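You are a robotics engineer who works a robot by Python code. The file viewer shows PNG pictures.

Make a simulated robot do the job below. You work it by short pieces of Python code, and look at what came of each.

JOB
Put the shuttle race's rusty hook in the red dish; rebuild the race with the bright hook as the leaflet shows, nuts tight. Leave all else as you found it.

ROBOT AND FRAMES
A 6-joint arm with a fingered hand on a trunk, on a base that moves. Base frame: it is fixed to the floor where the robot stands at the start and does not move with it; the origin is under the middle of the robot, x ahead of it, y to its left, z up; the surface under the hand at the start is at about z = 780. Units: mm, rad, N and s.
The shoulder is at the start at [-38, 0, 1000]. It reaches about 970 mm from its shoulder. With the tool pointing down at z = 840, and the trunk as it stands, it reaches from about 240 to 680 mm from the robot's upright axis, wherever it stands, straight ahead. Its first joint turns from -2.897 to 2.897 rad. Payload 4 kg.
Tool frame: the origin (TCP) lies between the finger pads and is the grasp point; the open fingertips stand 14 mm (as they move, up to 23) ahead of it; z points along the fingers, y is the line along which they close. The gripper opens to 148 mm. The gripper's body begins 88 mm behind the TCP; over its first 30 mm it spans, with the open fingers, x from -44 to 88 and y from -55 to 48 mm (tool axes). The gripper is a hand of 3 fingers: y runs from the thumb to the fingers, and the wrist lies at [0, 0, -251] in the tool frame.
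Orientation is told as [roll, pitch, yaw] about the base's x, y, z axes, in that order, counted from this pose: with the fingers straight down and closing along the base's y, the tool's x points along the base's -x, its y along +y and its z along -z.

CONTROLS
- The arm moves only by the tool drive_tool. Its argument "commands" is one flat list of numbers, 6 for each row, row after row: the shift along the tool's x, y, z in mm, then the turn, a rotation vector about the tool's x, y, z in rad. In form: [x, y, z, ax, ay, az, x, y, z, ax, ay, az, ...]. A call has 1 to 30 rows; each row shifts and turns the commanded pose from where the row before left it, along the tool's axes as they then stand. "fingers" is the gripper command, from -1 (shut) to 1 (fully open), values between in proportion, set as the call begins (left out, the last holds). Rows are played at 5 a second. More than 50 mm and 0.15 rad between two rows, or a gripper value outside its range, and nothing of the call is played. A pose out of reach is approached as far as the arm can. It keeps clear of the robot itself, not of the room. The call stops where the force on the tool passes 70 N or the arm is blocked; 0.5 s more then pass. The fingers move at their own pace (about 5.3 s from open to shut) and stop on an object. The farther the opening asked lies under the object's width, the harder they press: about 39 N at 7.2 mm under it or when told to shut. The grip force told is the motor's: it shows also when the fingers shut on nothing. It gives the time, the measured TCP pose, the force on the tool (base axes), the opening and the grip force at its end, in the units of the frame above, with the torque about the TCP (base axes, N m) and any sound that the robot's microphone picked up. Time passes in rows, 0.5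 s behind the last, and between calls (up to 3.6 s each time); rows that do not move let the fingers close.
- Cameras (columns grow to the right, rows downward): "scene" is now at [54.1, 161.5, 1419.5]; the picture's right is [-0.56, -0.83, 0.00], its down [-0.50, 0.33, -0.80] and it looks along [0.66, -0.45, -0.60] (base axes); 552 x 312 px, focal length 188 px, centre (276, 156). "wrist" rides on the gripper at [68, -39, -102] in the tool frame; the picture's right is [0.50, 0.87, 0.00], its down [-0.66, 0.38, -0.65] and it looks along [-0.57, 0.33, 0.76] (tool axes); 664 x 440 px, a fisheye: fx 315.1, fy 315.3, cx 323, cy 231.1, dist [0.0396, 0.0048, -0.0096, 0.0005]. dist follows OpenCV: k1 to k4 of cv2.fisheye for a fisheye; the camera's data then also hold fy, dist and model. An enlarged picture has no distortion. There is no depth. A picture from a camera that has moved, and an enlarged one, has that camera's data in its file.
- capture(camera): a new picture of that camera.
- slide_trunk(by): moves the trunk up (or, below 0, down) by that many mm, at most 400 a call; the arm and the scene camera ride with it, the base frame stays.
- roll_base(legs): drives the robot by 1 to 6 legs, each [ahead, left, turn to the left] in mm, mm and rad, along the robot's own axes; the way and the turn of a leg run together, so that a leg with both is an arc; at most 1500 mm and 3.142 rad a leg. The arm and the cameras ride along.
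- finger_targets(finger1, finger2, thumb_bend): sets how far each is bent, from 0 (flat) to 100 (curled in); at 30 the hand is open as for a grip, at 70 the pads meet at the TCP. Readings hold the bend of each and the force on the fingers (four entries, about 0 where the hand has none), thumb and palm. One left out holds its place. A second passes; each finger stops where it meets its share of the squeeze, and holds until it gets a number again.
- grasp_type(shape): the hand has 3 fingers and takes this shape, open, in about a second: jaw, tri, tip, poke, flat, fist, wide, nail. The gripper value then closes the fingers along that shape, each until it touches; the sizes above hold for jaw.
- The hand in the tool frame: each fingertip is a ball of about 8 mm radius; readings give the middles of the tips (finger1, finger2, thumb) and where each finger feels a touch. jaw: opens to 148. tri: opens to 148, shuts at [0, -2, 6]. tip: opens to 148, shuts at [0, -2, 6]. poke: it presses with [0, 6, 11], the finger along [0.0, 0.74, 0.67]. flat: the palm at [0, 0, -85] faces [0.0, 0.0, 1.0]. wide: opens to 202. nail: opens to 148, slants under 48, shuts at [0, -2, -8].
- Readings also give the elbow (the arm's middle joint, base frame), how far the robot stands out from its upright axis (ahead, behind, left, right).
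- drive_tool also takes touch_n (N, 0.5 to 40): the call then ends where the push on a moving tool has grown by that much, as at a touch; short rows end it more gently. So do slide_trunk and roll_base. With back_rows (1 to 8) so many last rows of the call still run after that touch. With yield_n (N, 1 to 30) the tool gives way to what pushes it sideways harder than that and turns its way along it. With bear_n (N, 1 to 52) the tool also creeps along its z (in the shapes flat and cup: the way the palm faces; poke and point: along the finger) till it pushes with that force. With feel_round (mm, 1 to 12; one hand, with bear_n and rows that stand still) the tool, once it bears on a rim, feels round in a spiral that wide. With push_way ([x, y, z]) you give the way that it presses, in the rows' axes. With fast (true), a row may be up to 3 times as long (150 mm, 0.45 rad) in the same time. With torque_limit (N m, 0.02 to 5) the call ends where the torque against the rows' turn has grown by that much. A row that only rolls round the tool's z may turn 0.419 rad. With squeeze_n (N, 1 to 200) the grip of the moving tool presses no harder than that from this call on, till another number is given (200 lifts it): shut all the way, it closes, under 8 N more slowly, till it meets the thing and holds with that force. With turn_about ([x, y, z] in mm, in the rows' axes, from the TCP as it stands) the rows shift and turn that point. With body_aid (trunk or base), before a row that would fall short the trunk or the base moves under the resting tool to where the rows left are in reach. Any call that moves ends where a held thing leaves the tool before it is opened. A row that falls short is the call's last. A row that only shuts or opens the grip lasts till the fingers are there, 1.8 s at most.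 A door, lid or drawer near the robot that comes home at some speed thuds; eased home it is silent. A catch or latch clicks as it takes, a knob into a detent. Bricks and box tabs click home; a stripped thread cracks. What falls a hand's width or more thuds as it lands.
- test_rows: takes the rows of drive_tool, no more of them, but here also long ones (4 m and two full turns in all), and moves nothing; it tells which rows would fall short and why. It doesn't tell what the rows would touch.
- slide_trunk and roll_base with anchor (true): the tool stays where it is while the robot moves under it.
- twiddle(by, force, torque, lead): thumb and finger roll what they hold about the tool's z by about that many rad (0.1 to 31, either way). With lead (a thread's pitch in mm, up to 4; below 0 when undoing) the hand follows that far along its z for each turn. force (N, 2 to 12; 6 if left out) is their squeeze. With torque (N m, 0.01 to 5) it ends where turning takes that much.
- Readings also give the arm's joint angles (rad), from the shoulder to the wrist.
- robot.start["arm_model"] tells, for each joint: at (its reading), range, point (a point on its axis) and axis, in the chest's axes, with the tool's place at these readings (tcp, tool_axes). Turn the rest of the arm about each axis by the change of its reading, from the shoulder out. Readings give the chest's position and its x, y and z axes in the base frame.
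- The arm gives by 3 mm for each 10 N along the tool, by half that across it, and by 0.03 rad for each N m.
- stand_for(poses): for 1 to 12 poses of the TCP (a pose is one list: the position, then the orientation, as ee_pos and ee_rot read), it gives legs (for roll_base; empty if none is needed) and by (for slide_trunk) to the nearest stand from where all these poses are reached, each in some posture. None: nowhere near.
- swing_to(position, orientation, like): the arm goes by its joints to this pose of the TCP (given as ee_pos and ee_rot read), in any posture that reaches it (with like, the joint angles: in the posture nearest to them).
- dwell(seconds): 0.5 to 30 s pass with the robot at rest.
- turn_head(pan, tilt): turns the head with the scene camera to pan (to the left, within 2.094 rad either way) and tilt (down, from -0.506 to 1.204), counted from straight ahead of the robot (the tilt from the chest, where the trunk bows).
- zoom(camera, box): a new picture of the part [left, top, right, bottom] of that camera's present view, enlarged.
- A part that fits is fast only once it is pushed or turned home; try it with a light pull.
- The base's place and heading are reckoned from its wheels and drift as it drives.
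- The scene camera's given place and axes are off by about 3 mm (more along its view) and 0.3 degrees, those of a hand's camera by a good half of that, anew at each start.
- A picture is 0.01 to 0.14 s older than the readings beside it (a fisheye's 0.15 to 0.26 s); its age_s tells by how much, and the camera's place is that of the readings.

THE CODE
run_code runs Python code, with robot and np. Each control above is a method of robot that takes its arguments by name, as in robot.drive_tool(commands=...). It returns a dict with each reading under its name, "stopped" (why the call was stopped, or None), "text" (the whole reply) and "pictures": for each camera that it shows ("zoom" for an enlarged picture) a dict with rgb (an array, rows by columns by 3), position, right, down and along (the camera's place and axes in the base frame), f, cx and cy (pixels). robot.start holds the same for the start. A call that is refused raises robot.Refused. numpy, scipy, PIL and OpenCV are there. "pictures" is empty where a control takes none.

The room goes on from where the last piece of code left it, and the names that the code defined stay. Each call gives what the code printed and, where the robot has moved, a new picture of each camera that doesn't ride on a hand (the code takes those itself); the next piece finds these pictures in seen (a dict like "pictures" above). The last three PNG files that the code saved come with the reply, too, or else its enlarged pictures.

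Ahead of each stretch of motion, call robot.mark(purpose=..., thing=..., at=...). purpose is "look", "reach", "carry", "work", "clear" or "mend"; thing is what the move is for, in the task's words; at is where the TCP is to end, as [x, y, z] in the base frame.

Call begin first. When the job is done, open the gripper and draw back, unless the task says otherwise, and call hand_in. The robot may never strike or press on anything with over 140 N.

Request:
begin()

```text
The code runs in /workdir/runs/start0.
time: 0.0
ee_pos: [334.3, -256.2, 1035.1]
ee_rot: [-0.001, 0.0, -0.001]
wrist_force: [-0.1, 0.5, 0.2]
ft_torque: [0.02, 0.06, 0.01]
opening: 147.9
grasp_force: 0.1
shape: jaw
bend: [30.0, 30.0, 30.0]
finger forces: [0.0, 0.1, 0.0, 0.0, 0.0, 0.0]
fingertips: [[71.7, 39.8, 5.7], [-70.6, 40.8, 5.8], [0.6, -81.4, 5.9]]
joint angles: [0.695, 0.04, 0.0, 1.695, 0.133, 1.257, -2.297]
elbow: [75.5, -34.4, 1357.7]
trunk travel left (down, up): [-150.0, 167.0]
robot x, y, heading: [-2.2, -1.1, 0.002]
stands out: [416.0, 316.0, 365.0, 347.0]
chest position: [-67.1, 0.7, 1006.7]
chest axes: [[0.9806, 0.0, -0.1961], [0.0, 1.0, 0.0], [0.1961, 0.0, 0.9806]]
head pan, tilt: [-0.592, 0.644]
at 0 s; pictures: scene
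```

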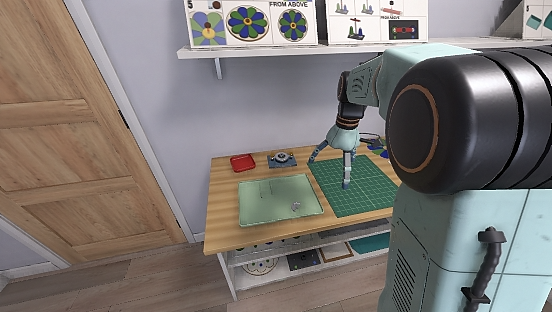

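```python
from PIL import Image
import cv2
def save(p,name,scale=1):
    im=Image.fromarray(p['rgb'])
    if scale!=1: im=im.resize((int(im.width*scale),int(im.height*scale)),Image.LANCZOS)
    im.save(name)
print(robot.start.keys())
print(robot.start['arm_model'])
z=robot.zoom(camera='scene',box=[200,130,340,235]); save(z['pictures']['zoom'],'a.png')
print({k:v for k,v in z['pictures']['zoom'].items() if k!='rgb'}, z['pictures']['zoom']['rgb'].shape)
z=robot.zoom(camera='scene',box=[320,0,440,60]); save(z['pictures']['zoom'],'b.png')
w=robot.capture(camera='wrist'); save(w['pictures']['wrist'],'c.png')
```

```text
dict_keys(['stopped', 'text', 'time', 'ee_pos', 'ee_rot', 'wrist_force', 'ft_torque', 'opening', 'grasp_force', 'shape', 'bend', 'finger forces', 'fingertips', 'joint angles', 'elbow', 'trunk travel left (down, up)', 'robot x, y, heading', 'stands out', 'chest position', 'chest axes', 'head pan, tilt', 'pictures', 'arm_model'])
{'at': [0.69482, 0.04084, 0.0, 1.69402, 0.13247, 1.25664, -2.2972], 'range': [[-2.86234, 2.86234], [-1.46608, 2.05949], [0.0, 0.0], [0.03491, 2.56563], [-2.86234, 2.86234], [-2.00713, 2.00713], [-3.00197, 3.00197]], 'point': [[30.0, 0.0, -167.5], [30.0, 0.0, 0.0], [33.5, -2.9, 112.2], [70.9, -34.1, 372.5], [159.5, -108.0, 392.0], [337.6, -256.4, 353.6], [351.3, -256.4, 284.9]], 'axis': [[0.0, 0.0, -1.0], [0.6403, 0.7681, 0.0], [0.0, 0.0, 0.0], [0.6403, 0.7681, 0.0], [0.7578, -0.6317, -0.1634], [0.6513, 0.7476, 0.1303], [0.1963, -0.0001, -0.9805]], 'slides': [False, False, False, False, False, False, False], 'tcp': [386.8, -256.4, 107.8], 'tool_axes': [[-0.9805, 0.0, -0.1963], [0.0, 1.0, -0.0001], [0.1963, -0.0001, -0.9805]]}
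{'position': array([  54.1,  161.5, 1419.5]), 'right': array([-0.5583, -0.8296,  0.    ]), 'down': array([-0.4976,  0.3349, -0.8001]), 'along': array([ 0.6638, -0.4467, -0.5998]), 'f': 558.8, 'cx': 293.8, 'cy': 77.3, 'age_s': 0.029} (312, 552, 3)
at 0 s; pictures: a.png, b.png, c.png
```

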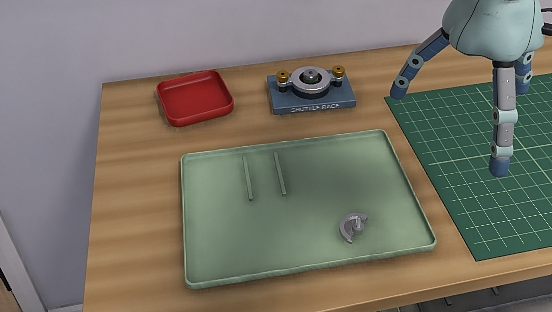

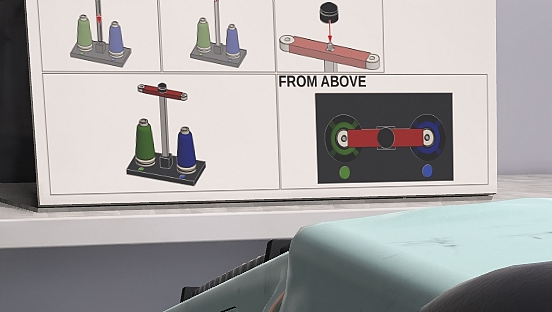

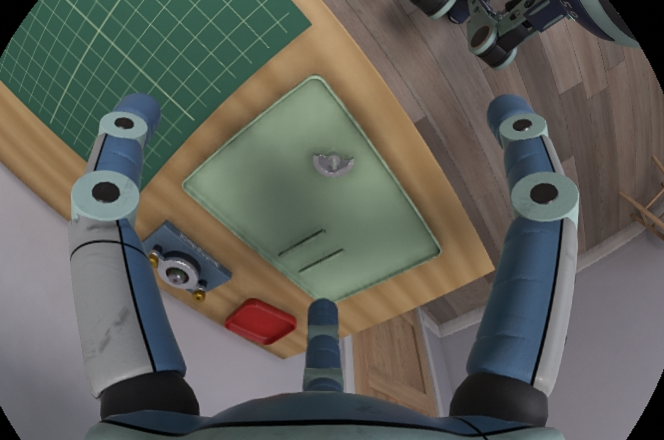

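```python
z=robot.zoom(camera='scene',box=[262,143,302,173]); save(z['pictures']['zoom'],'a.png',2)
z=robot.zoom(camera='scene',box=[276,195,316,218]); save(z['pictures']['zoom'],'b.png',2)
robot.mark(purpose='look',thing='leaflet',at=[334.3,-256.2,1035.1])
r=robot.turn_head(pan=-0.75,tilt=0.1)
print(r['text'])
save(robot.capture(camera='scene')['pictures']['scene'],'c.png',2)
```

```text
time: 1.4
ee_pos: [334.3, -256.2, 1035.0]
ee_rot: [-0.001, 0.0, -0.001]
wrist_force: [-0.1, 0.0, -0.4]
ft_torque: [0.01, -0.03, 0.01]
opening: 147.9
grasp_force: 0.1
shape: jaw
bend: [30.0, 30.0, 30.0]
finger forces: [0.0, 0.1, 0.0, 0.0, 0.0, 0.0]
fingertips: [[71.7, 39.8, 5.7], [-70.6, 40.8, 5.8], [0.6, -81.4, 5.9]]
joint angles: [0.695, 0.04, 0.0, 1.695, 0.133, 1.257, -2.297]
elbow: [75.5, -34.4, 1357.7]
trunk travel left (down, up): [-150.0, 167.0]
robot x, y, heading: [-2.2, -1.1, 0.002]
stands out: [416.0, 316.0, 371.0, 347.0]
chest position: [-67.1, 0.7, 1006.7]
chest axes: [[0.9806, 0.0, -0.1961], [0.0, 1.0, 0.0], [0.1961, 0.0, 0.9806]]
head pan, tilt: [-0.75, 0.101]
at 1 s; pictures: scene, a.png, b.png, c.png
```

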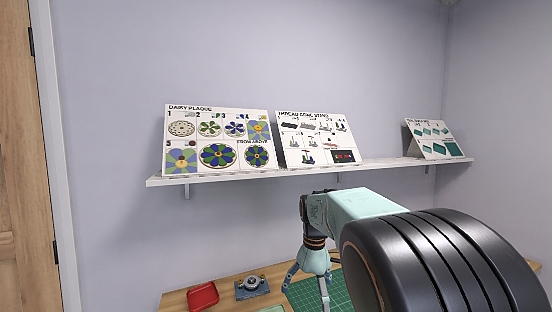

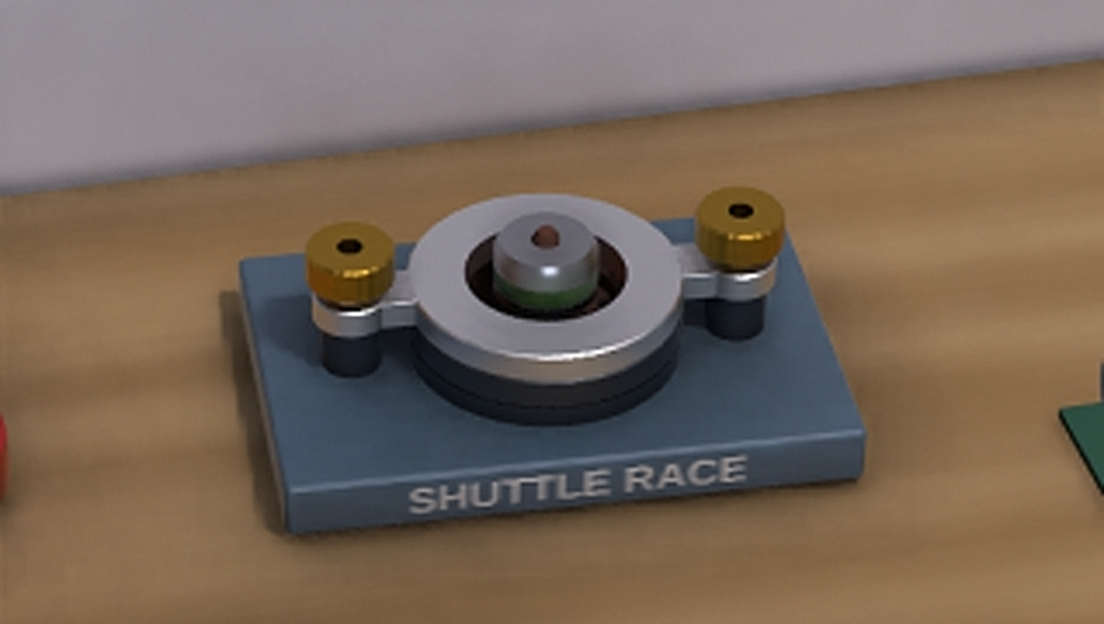

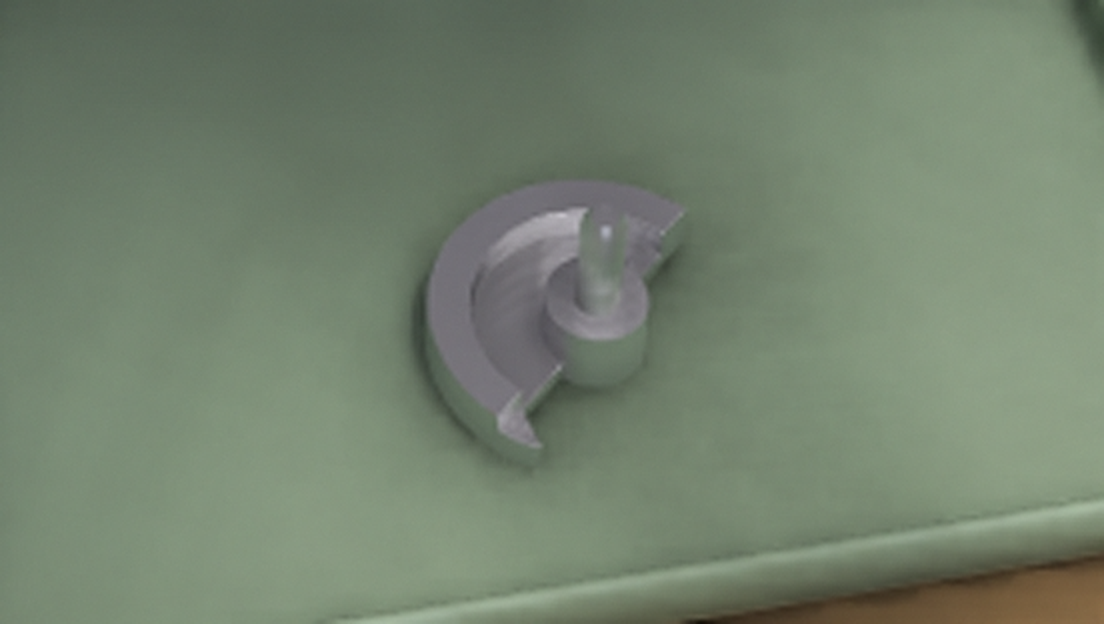

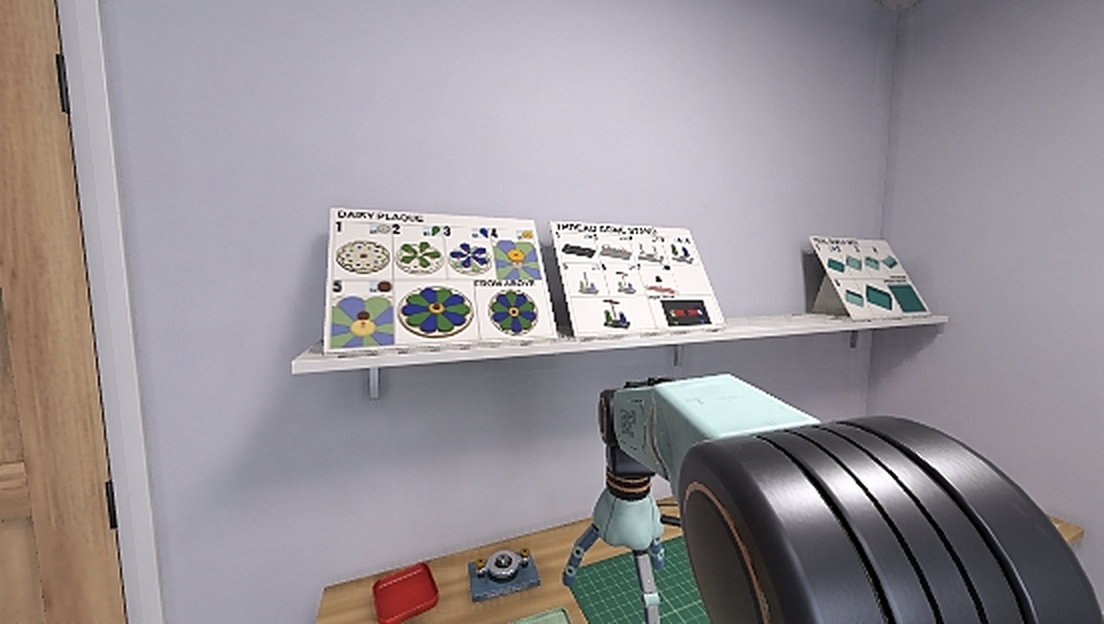

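```python
z=robot.zoom(camera='scene',box=[390,110,480,165]); save(z['pictures']['zoom'],'a.png',2)
z=robot.zoom(camera='scene',box=[300,220,400,280]); save(z['pictures']['zoom'],'b.png',2)
w=robot.capture(camera='wrist'); save(w['pictures']['wrist'],'c.png',2)
print({k:v for k,v in w['pictures']['wrist'].items() if k!='rgb'})
```

```text
{'position': array([ 264.8, -296.5, 1138.9]), 'right': array([-4.994e-01,  8.663e-01,  5.000e-04]), 'down': array([0.6549, 0.3771, 0.655 ]), 'along': array([ 0.5672,  0.3274, -0.7557]), 'f': 315.1, 'cx': 323.0, 'cy': 231.1, 'fy': 315.3, 'dist': array([ 0.0396,  0.0048, -0.0096,  0.0005]), 'model': 'fisheye', 'age_s': 0.187}
at 1 s; pictures: a.png, b.png, c.png
```

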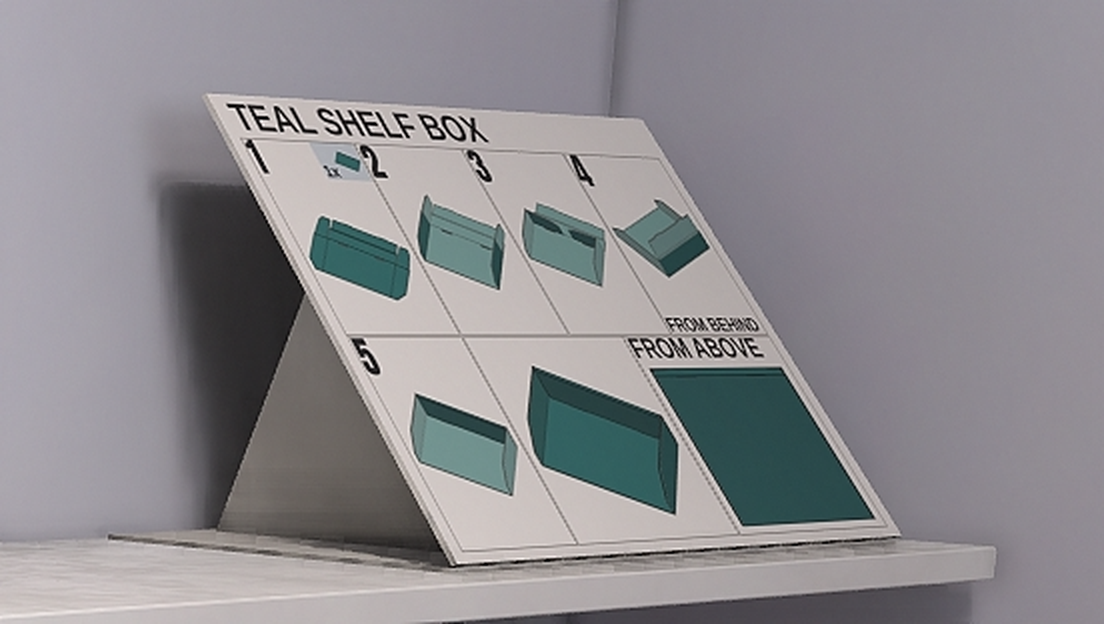

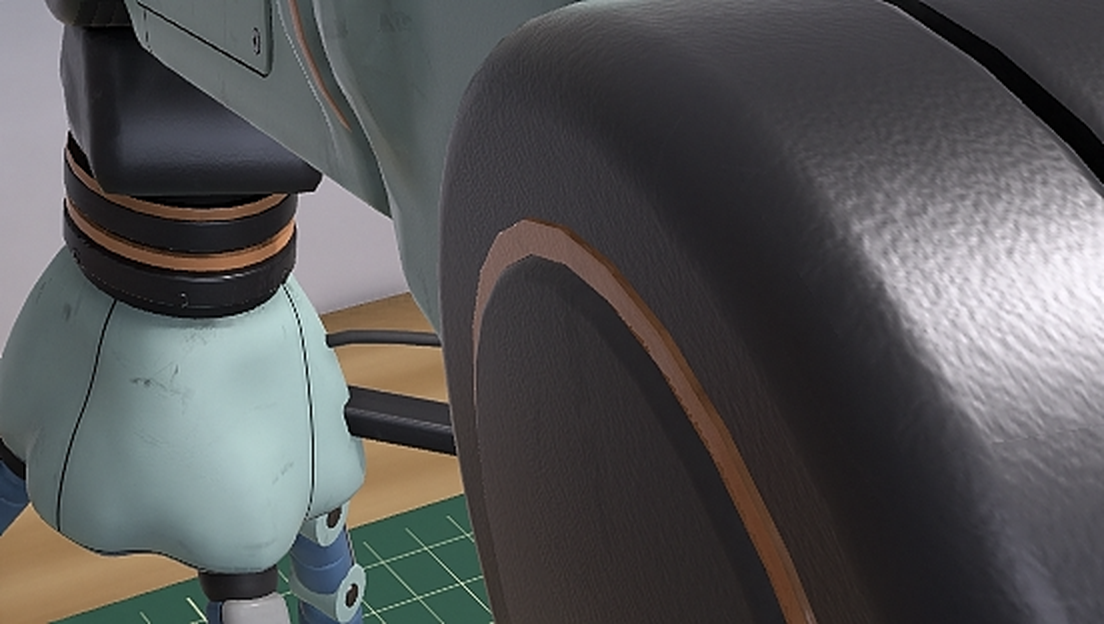

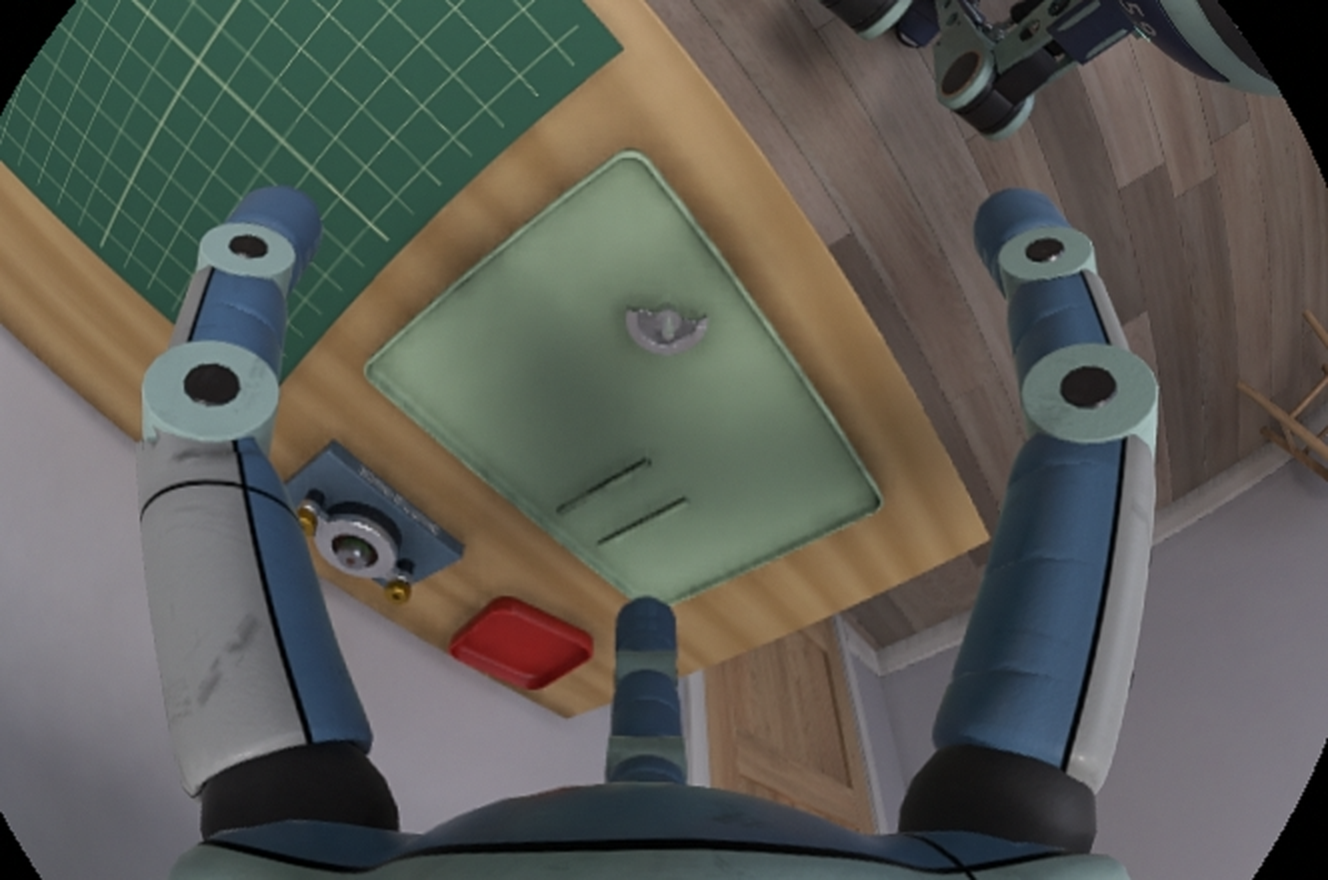

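```python
from scipy.spatial.transform import Rotation as Rot
def ray(p,u,v):
    if p.get('model')=='fisheye':
        K=np.array([[p['f'],0,p['cx']],[0,p['fy'],p['cy']],[0,0,1]])
        xy=cv2.fisheye.undistortPoints(np.array([[[u,v]]],float),K,np.array(p['dist']))[0,0]
    else: xy=[(u-p['cx'])/p['f'],(v-p['cy'])/p['f']]
    d=np.array(p['right'])*xy[0]+np.array(p['down'])*xy[1]+np.array(p['along'])
    return np.array(p['position'],float),d/np.linalg.norm(d)
def hit(p,u,v,z):
    o,d=ray(p,u,v); return o+d*(z-o[2])/d[2]
def proj(p,X):
    X=np.atleast_2d(X).astype(float)-p['position']
    c=np.stack([X@p['right'],X@p['down'],X@p['along']],1)
    if p.get('model')=='fisheye':
        K=np.array([[p['f'],0,p['cx']],[0,p['fy'],p['cy']],[0,0,1]])
        return cv2.fisheye.distortPoints((c[:,:2]/c[:,2:])[None],K,np.array(p['dist']))[0]
    return np.stack([p['cx']+p['f']*c[:,0]/c[:,2],p['cy']+p['f']*c[:,1]/c[:,2]],1)
np.set_printoptions(precision=2,suppress=True)
S0=robot.start['pictures']['scene']
for n,(u,v,z) in dict(race=(282,157,810),dish=(243,163,785),hook=(296,206,785),fl=(204,254,780),bl=(211,158,780),fr=(390,216,780),t1=(239,182,785),t2=(307,174,785),t3=(324,211,785),t4=(240,226,785)).items(): print(n,hit(S0,u,v,z))
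save(S0,'a.png',3)
z=robot.zoom(camera='scene',box=[480,230,552,290]); save(z['pictures']['zoom'],'b.png',1)
S1=robot.capture(camera='scene')['pictures']['scene']
print(hit(S1,541,266,780), S1['position'])
```

```text
race [ 703.25 -314.13  810.  ]
dish [ 803.14 -129.45  785.  ]
hook [ 422.84 -186.71  785.  ]
fl [443.   190.02 780.  ]
bl [949.2   -2.98 780.  ]
fr [ 178.79 -468.76  780.  ]
t1 [683.64 -50.38 785.  ]
t2 [ 545.83 -355.75  785.  ]
t3 [ 340.12 -265.03  785.  ]
t4 [467.99  46.06 785.  ]
[ -228.81 -1538.81   780.  ] [  49.2  147.3 1469.3]
at 1 s; pictures: a.png, b.png
```

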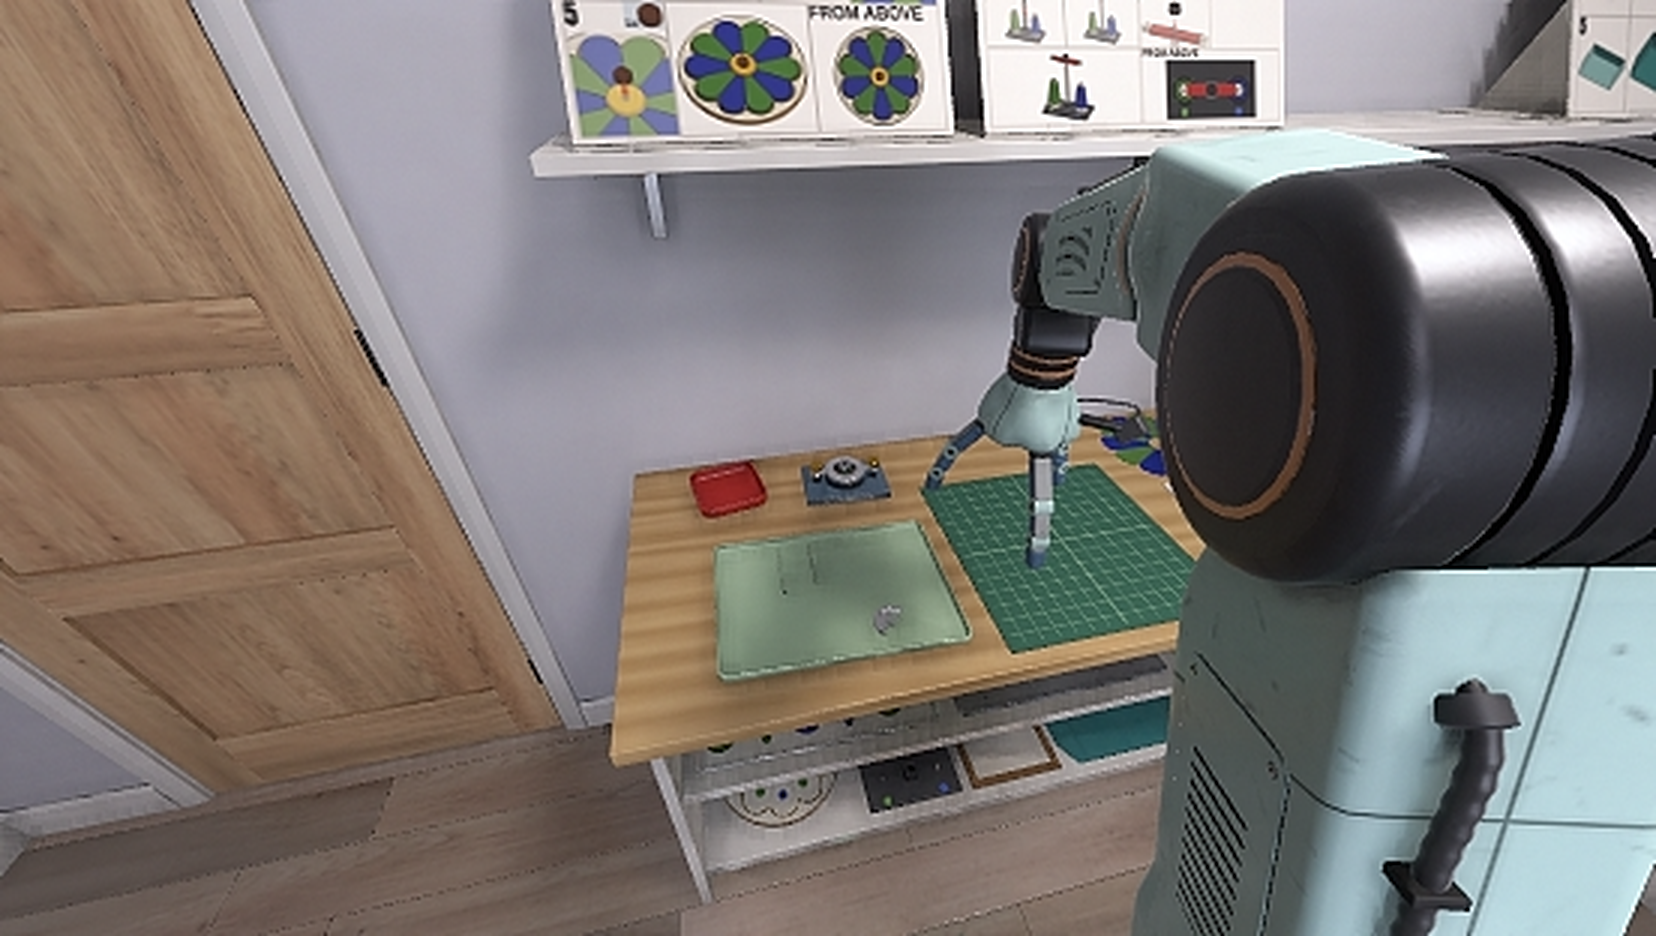

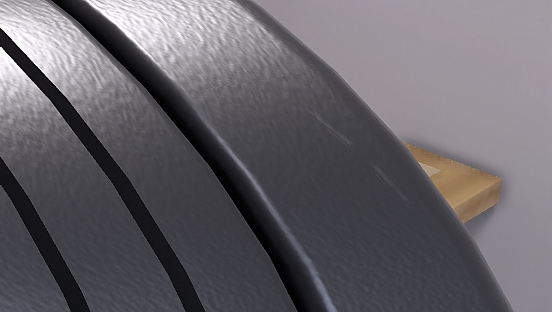

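```python
for yaw in (0,-0.38,1.19,-1.95):
    poses=[[720,-270,815,0,0,yaw],[685,-360,815,0,0,yaw],[720,-270,900,0,0,yaw],[803,-130,800,0,0,yaw],[803,-130,880,0,0,yaw],[423,-187,795,0,0,yaw],[423,-187,900,0,0,yaw],[600,-130,795,0,0,yaw]]
    r=robot.stand_for(poses=poses); print(yaw,r['text'] if r else r)
w=robot.zoom(camera='wrist',box=[380,0,664,150]); save(w['pictures']['zoom'],'a.png',2)
w=robot.zoom(camera='wrist',box=[140,215,240,310]); save(w['pictures']['zoom'],'b.png',2); W0=w['pictures']['zoom']
w=robot.zoom(camera='wrist',box=[300,135,370,190]); save(w['pictures']['zoom'],'c.png',2); W0h=w['pictures']['zoom']
```

```text
0 legs: [[150.0, -75.0, 0.0]]
by: 100.0
-0.38 legs: [[150.0, -75.0, 0.0]]
by: 100.0
1.19 legs: [[150.0, 0.0, 0.0], [0.0, 0.0, 1.047]]
by: 100.0
-1.95 legs: [[150.0, -75.0, 0.0]]
by: 100.0
at 1 s; pictures: scene, a.png, b.png, c.png
```

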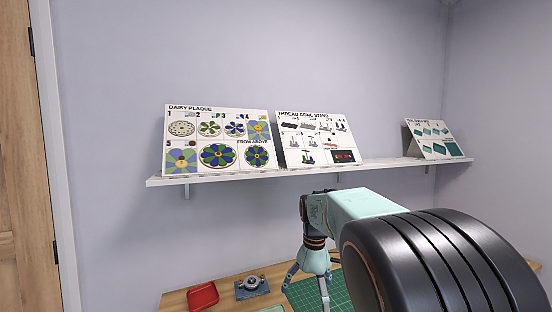

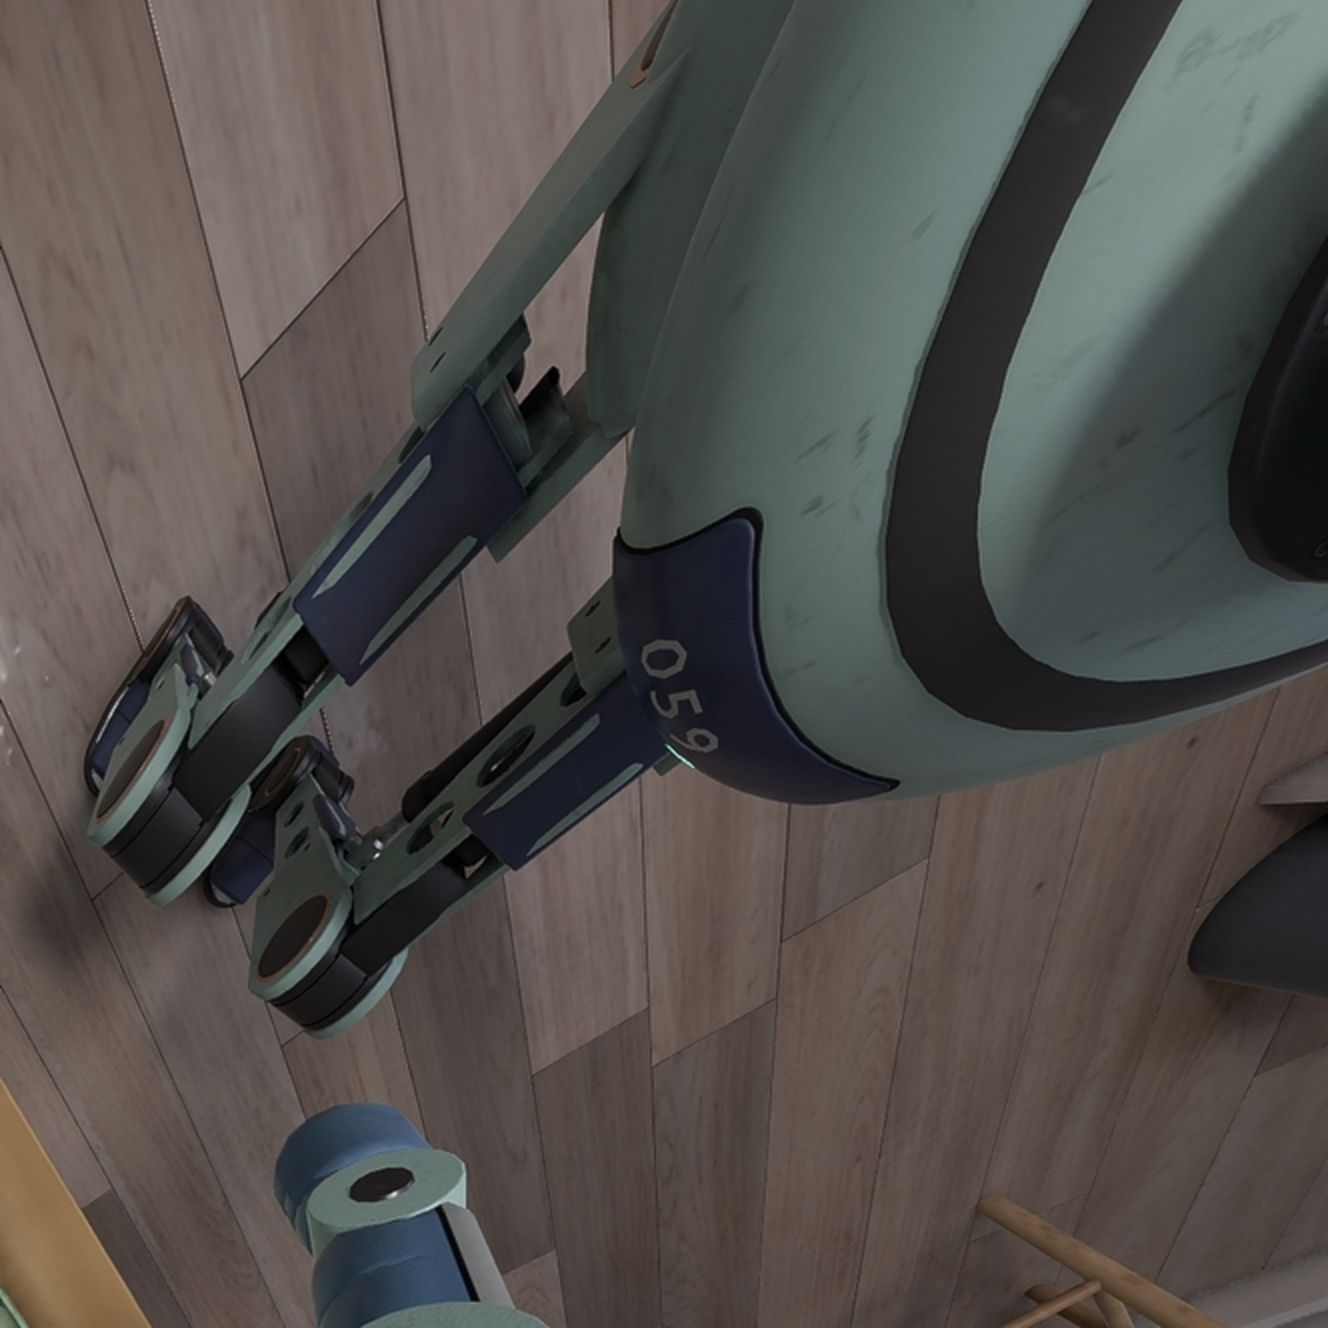

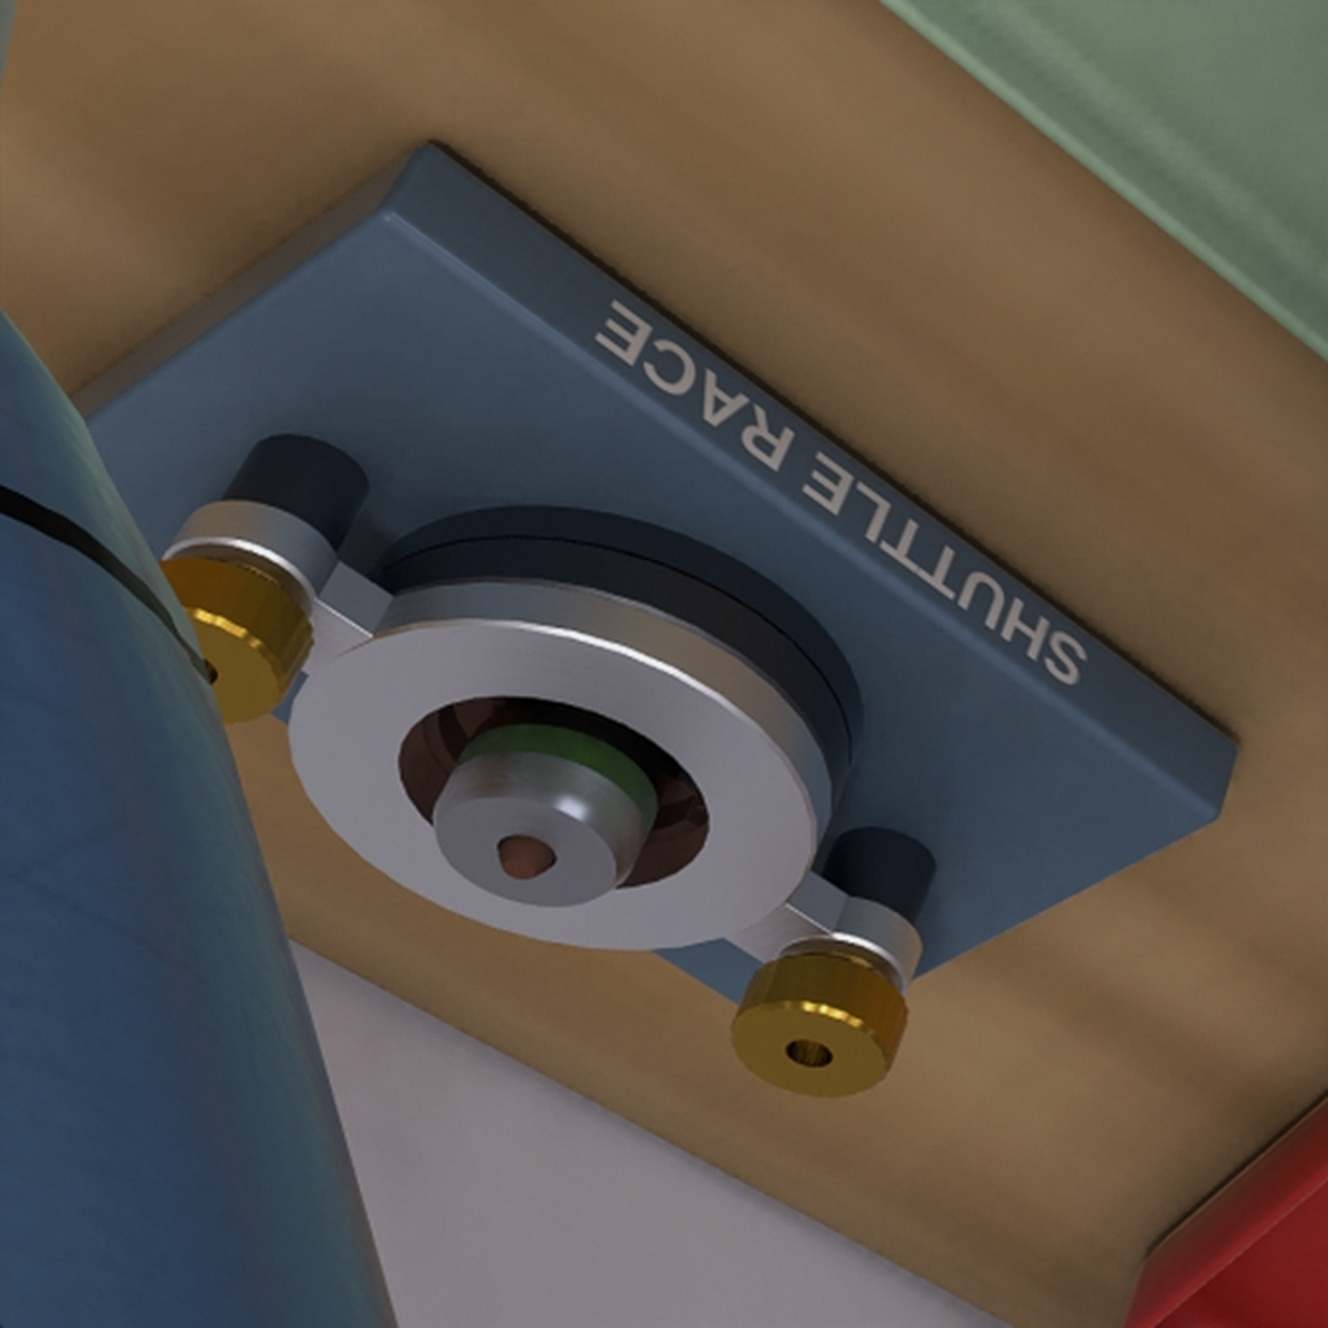

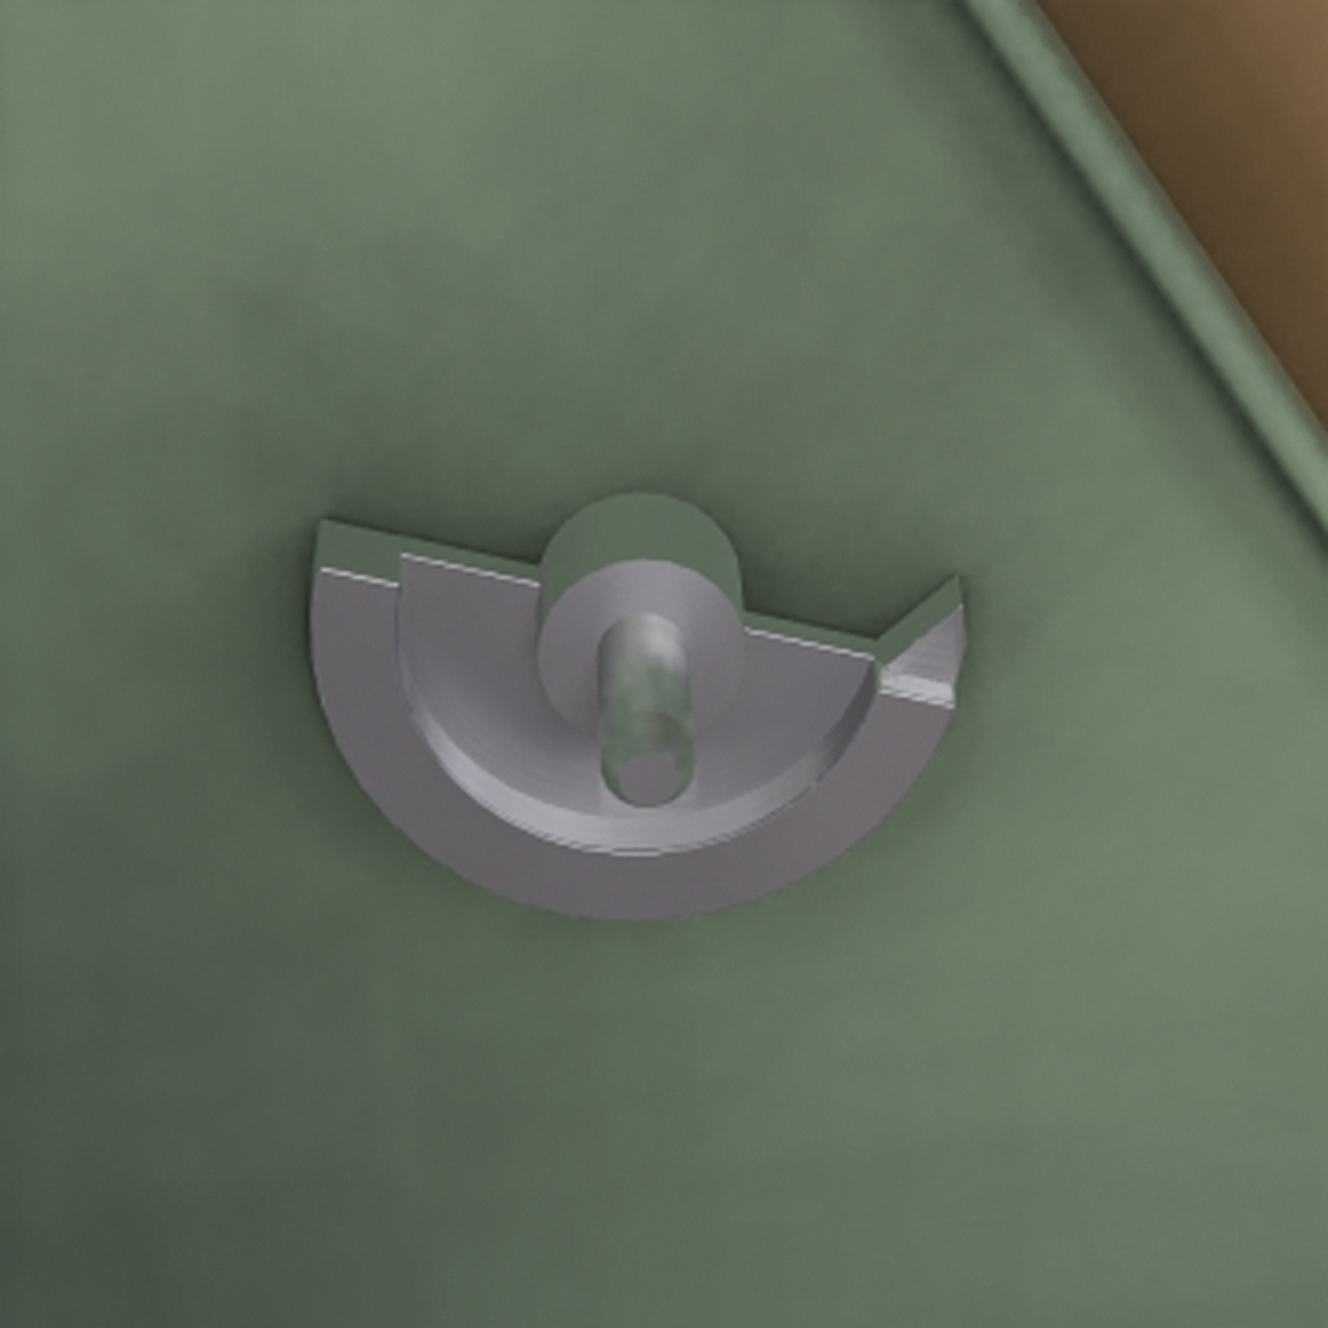

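```python
Wf=robot.capture(camera='wrist')['pictures']['wrist']
for z in (300,400,500): print('knee',z,hit(Wf,500,68,z),hit(Wf,440,19,z))
for z in (700,800,900): print('belly',z,hit(Wf,562,15,z))
print('toe',hit(Wf,455,22,10))
for uv in [(494,270),(420,125),(380,65),(330,10)]: print('edge',hit(Wf,*uv,780))
for uv in [(236,301),(222,254)]: print('leg',hit(S0,*uv,0))
print(hit(Wf,333,160,785))
for P in ([[720,-270,815,0,0,0],[685,-360,815,0,0,0],[720,-270,880,0,0,0],[423,-187,795,0,0,0]],):
    print(robot.stand_for(poses=P)['text'])
```

```text
knee 300 [132.4  193.36 300.  ] [138.59 -30.1  300.  ]
knee 400 [148.18 134.97 400.  ] [153.64 -61.86 400.  ]
knee 500 [163.96  76.57 500.  ] [168.68 -93.61 500.  ]
belly 700 [ 60.72 -12.74 700.  ]
belly 800 [107.21 -77.39 800.  ]
belly 900 [ 153.71 -142.04  900.  ]
toe [ 69.37 111.61  10.  ]
edge [457.45 186.26 780.  ]
edge [ 325.89 -123.88  780.  ]
edge [ 292.51 -207.63  780.  ]
edge [ 269.09 -285.47  780.  ]
leg [519.59 147.36   0.  ]
leg [842.74 113.95   0.  ]
[ 421.55 -191.4   785.  ]
legs: [[150.0, -75.0, 0.0]]
by: 100.0
at 1 s; pictures: scene
```

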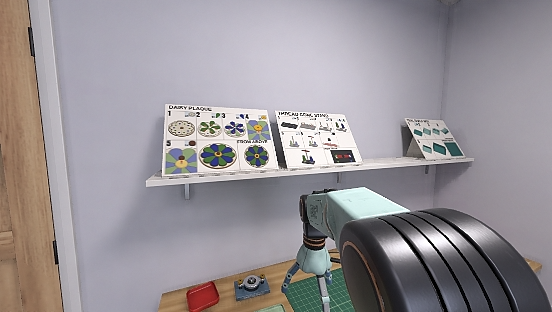

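```python
TH=-0.381
N=np.array([np.cos(TH),np.sin(TH),0]); L=np.array([-np.sin(TH),np.cos(TH),0]); Z=np.array([0,0,1.])
def nl(P): P=np.array(P); return np.array([P@N,P@L,P[2]])
def W(n,l,z): return N*n+L*l+Z*z
def hitn(p,u,v,n):
    o,d=ray(p,u,v); return o+d*(n-o@N)/(d@N)
def tri(obs):
    A=np.zeros((3,3));b=np.zeros(3);rs=[]
    for p,u,v in obs:
        o,d=ray(p,u,v);M=np.eye(3)-np.outer(d,d);A+=M;b+=M@o;rs.append((o,M))
    X=np.linalg.solve(A,b); return X,np.array([np.linalg.norm(M@(X-o)) for o,M in rs])
print('wall at floor',nl(hit(S0,196,242,0)), nl(hit(S0,70,268,0)))
for n in (890,910):
    print('bracket',nl(hitn(S0,220,79,n)),'shelf back',nl(hitn(S1,156,173,n)))
for n in (650,700,750): print('front corner',nl(hitn(S0,178,58,n)),nl(hitn(S1,146.5,186.5,n)))
print(nl(tri([(S0,178,58.5),(S1,146.5,186.7)])[0]))
```

```text
wall at floor [877.2  619.19   0.  ] [ 864.47 1459.82    0.  ]
bracket [ 890.    229.53 1193.66] shelf back [ 890.    342.43 1320.38]
bracket [ 910.    230.85 1188.64] shelf back [ 910.    346.6  1317.06]
front corner [ 650.    322.15 1318.66] [ 650.    319.27 1320.68]
front corner [ 700.    333.68 1311.02] [ 700.    331.73 1309.4 ]
front corner [ 750.    345.21 1303.38] [ 750.    344.19 1298.13]
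[ 694.75  331.67 1310.17]
at 1 s; pictures: none, as the robot has not moved
```

```python
def show(r,keys=('stopped','time','ee_pos','ee_rot','wrist_force','ft_torque','opening','grasp_force','finger forces','fingertips')):
    print('; '.join(f"{k}: {r.get(k)}" for k in keys), '| nl', nl(r['ee_pos']))
    for k in r:
        if k not in robot.start and k!='pictures': print('   ',k,r[k])
d=W(185,30,0)[:2]-np.array([-2.2,-1.1]); th=TH-0.002
c,s=np.cos(-th/2),np.sin(-th/2); ab=np.array([[c,-s],[s,c]])@d/(np.sin(th/2)/(th/2)); print(ab)
robot.mark(purpose='reach',thing='shuttle race',at=W(185+336,30-256,1035).tolist())
r=robot.roll_base(legs=[[float(ab[0]),float(ab[1]),th]]); print(r['text'])
save(robot.capture(camera='wrist')['pictures']['wrist'],'a.png',1.5)
```

```text
[190.45  -3.91]
time: 3.2
ee_pos: [391.3, -405.3, 1035.2]
ee_rot: [0.0, 0.0, -0.392]
wrist_force: [-0.3, 0.2, 0.4]
ft_torque: [-0.02, 0.02, 0.02]
opening: 147.9
grasp_force: 0.0
shape: jaw
bend: [30.0, 30.0, 30.0]
finger forces: [0.0, 0.0, 0.0, 0.0, 0.1, 0.1]
fingertips: [[71.7, 39.8, 5.7], [-70.6, 40.8, 5.8], [0.6, -81.4, 5.9]]
joint angles: [0.695, 0.04, 0.0, 1.695, 0.133, 1.257, -2.297]
elbow: [238.0, -100.9, 1358.5]
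trunk travel left (down, up): [-150.0, 167.0]
robot x, y, heading: [181.9, -40.9, -0.393]
stands out: [417.0, 315.0, 371.0, 347.0]
chest position: [120.5, -14.6, 1006.5]
chest axes: [[0.9055, -0.376, -0.1966], [0.3835, 0.9236, 0.0], [0.1816, -0.0754, 0.9805]]
head pan, tilt: [-0.75, 0.101]
at 3 s; pictures: scene, a.png
```

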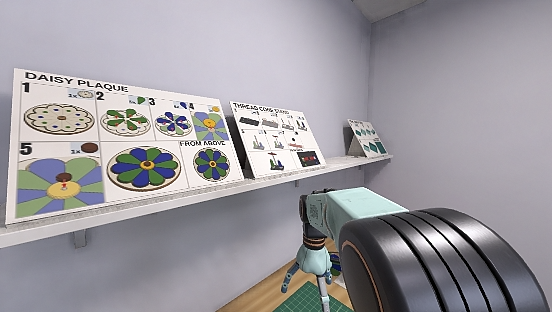

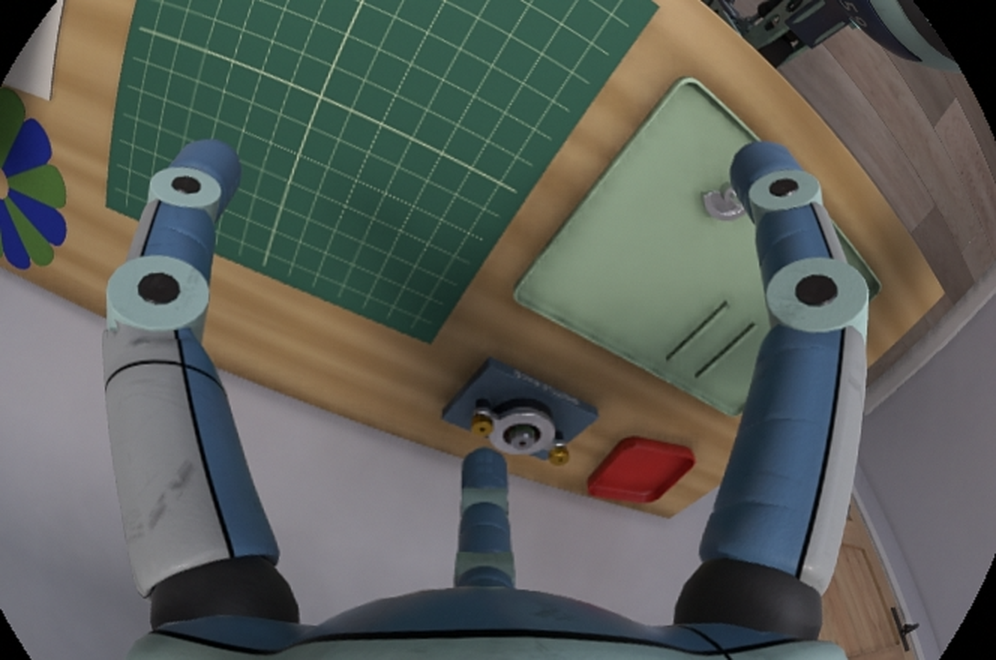

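```python
Wf1=robot.capture(camera='wrist')['pictures']['wrist']
print(nl(hit(Wf1,33,66,780)),nl(hit(Wf1,42,2,780)))
w=robot.zoom(camera='wrist',box=[0,0,90,110]); save(w['pictures']['zoom'],'a.png',1)
W1=robot.zoom(camera='wrist',box=[290,225,405,325])['pictures']['zoom']; save(W1,'b.png',2)
```

```text
[ 649.75 -606.73  780.  ] [ 557.98 -606.44  780.  ]
at 3 s; pictures: a.png, b.png
```

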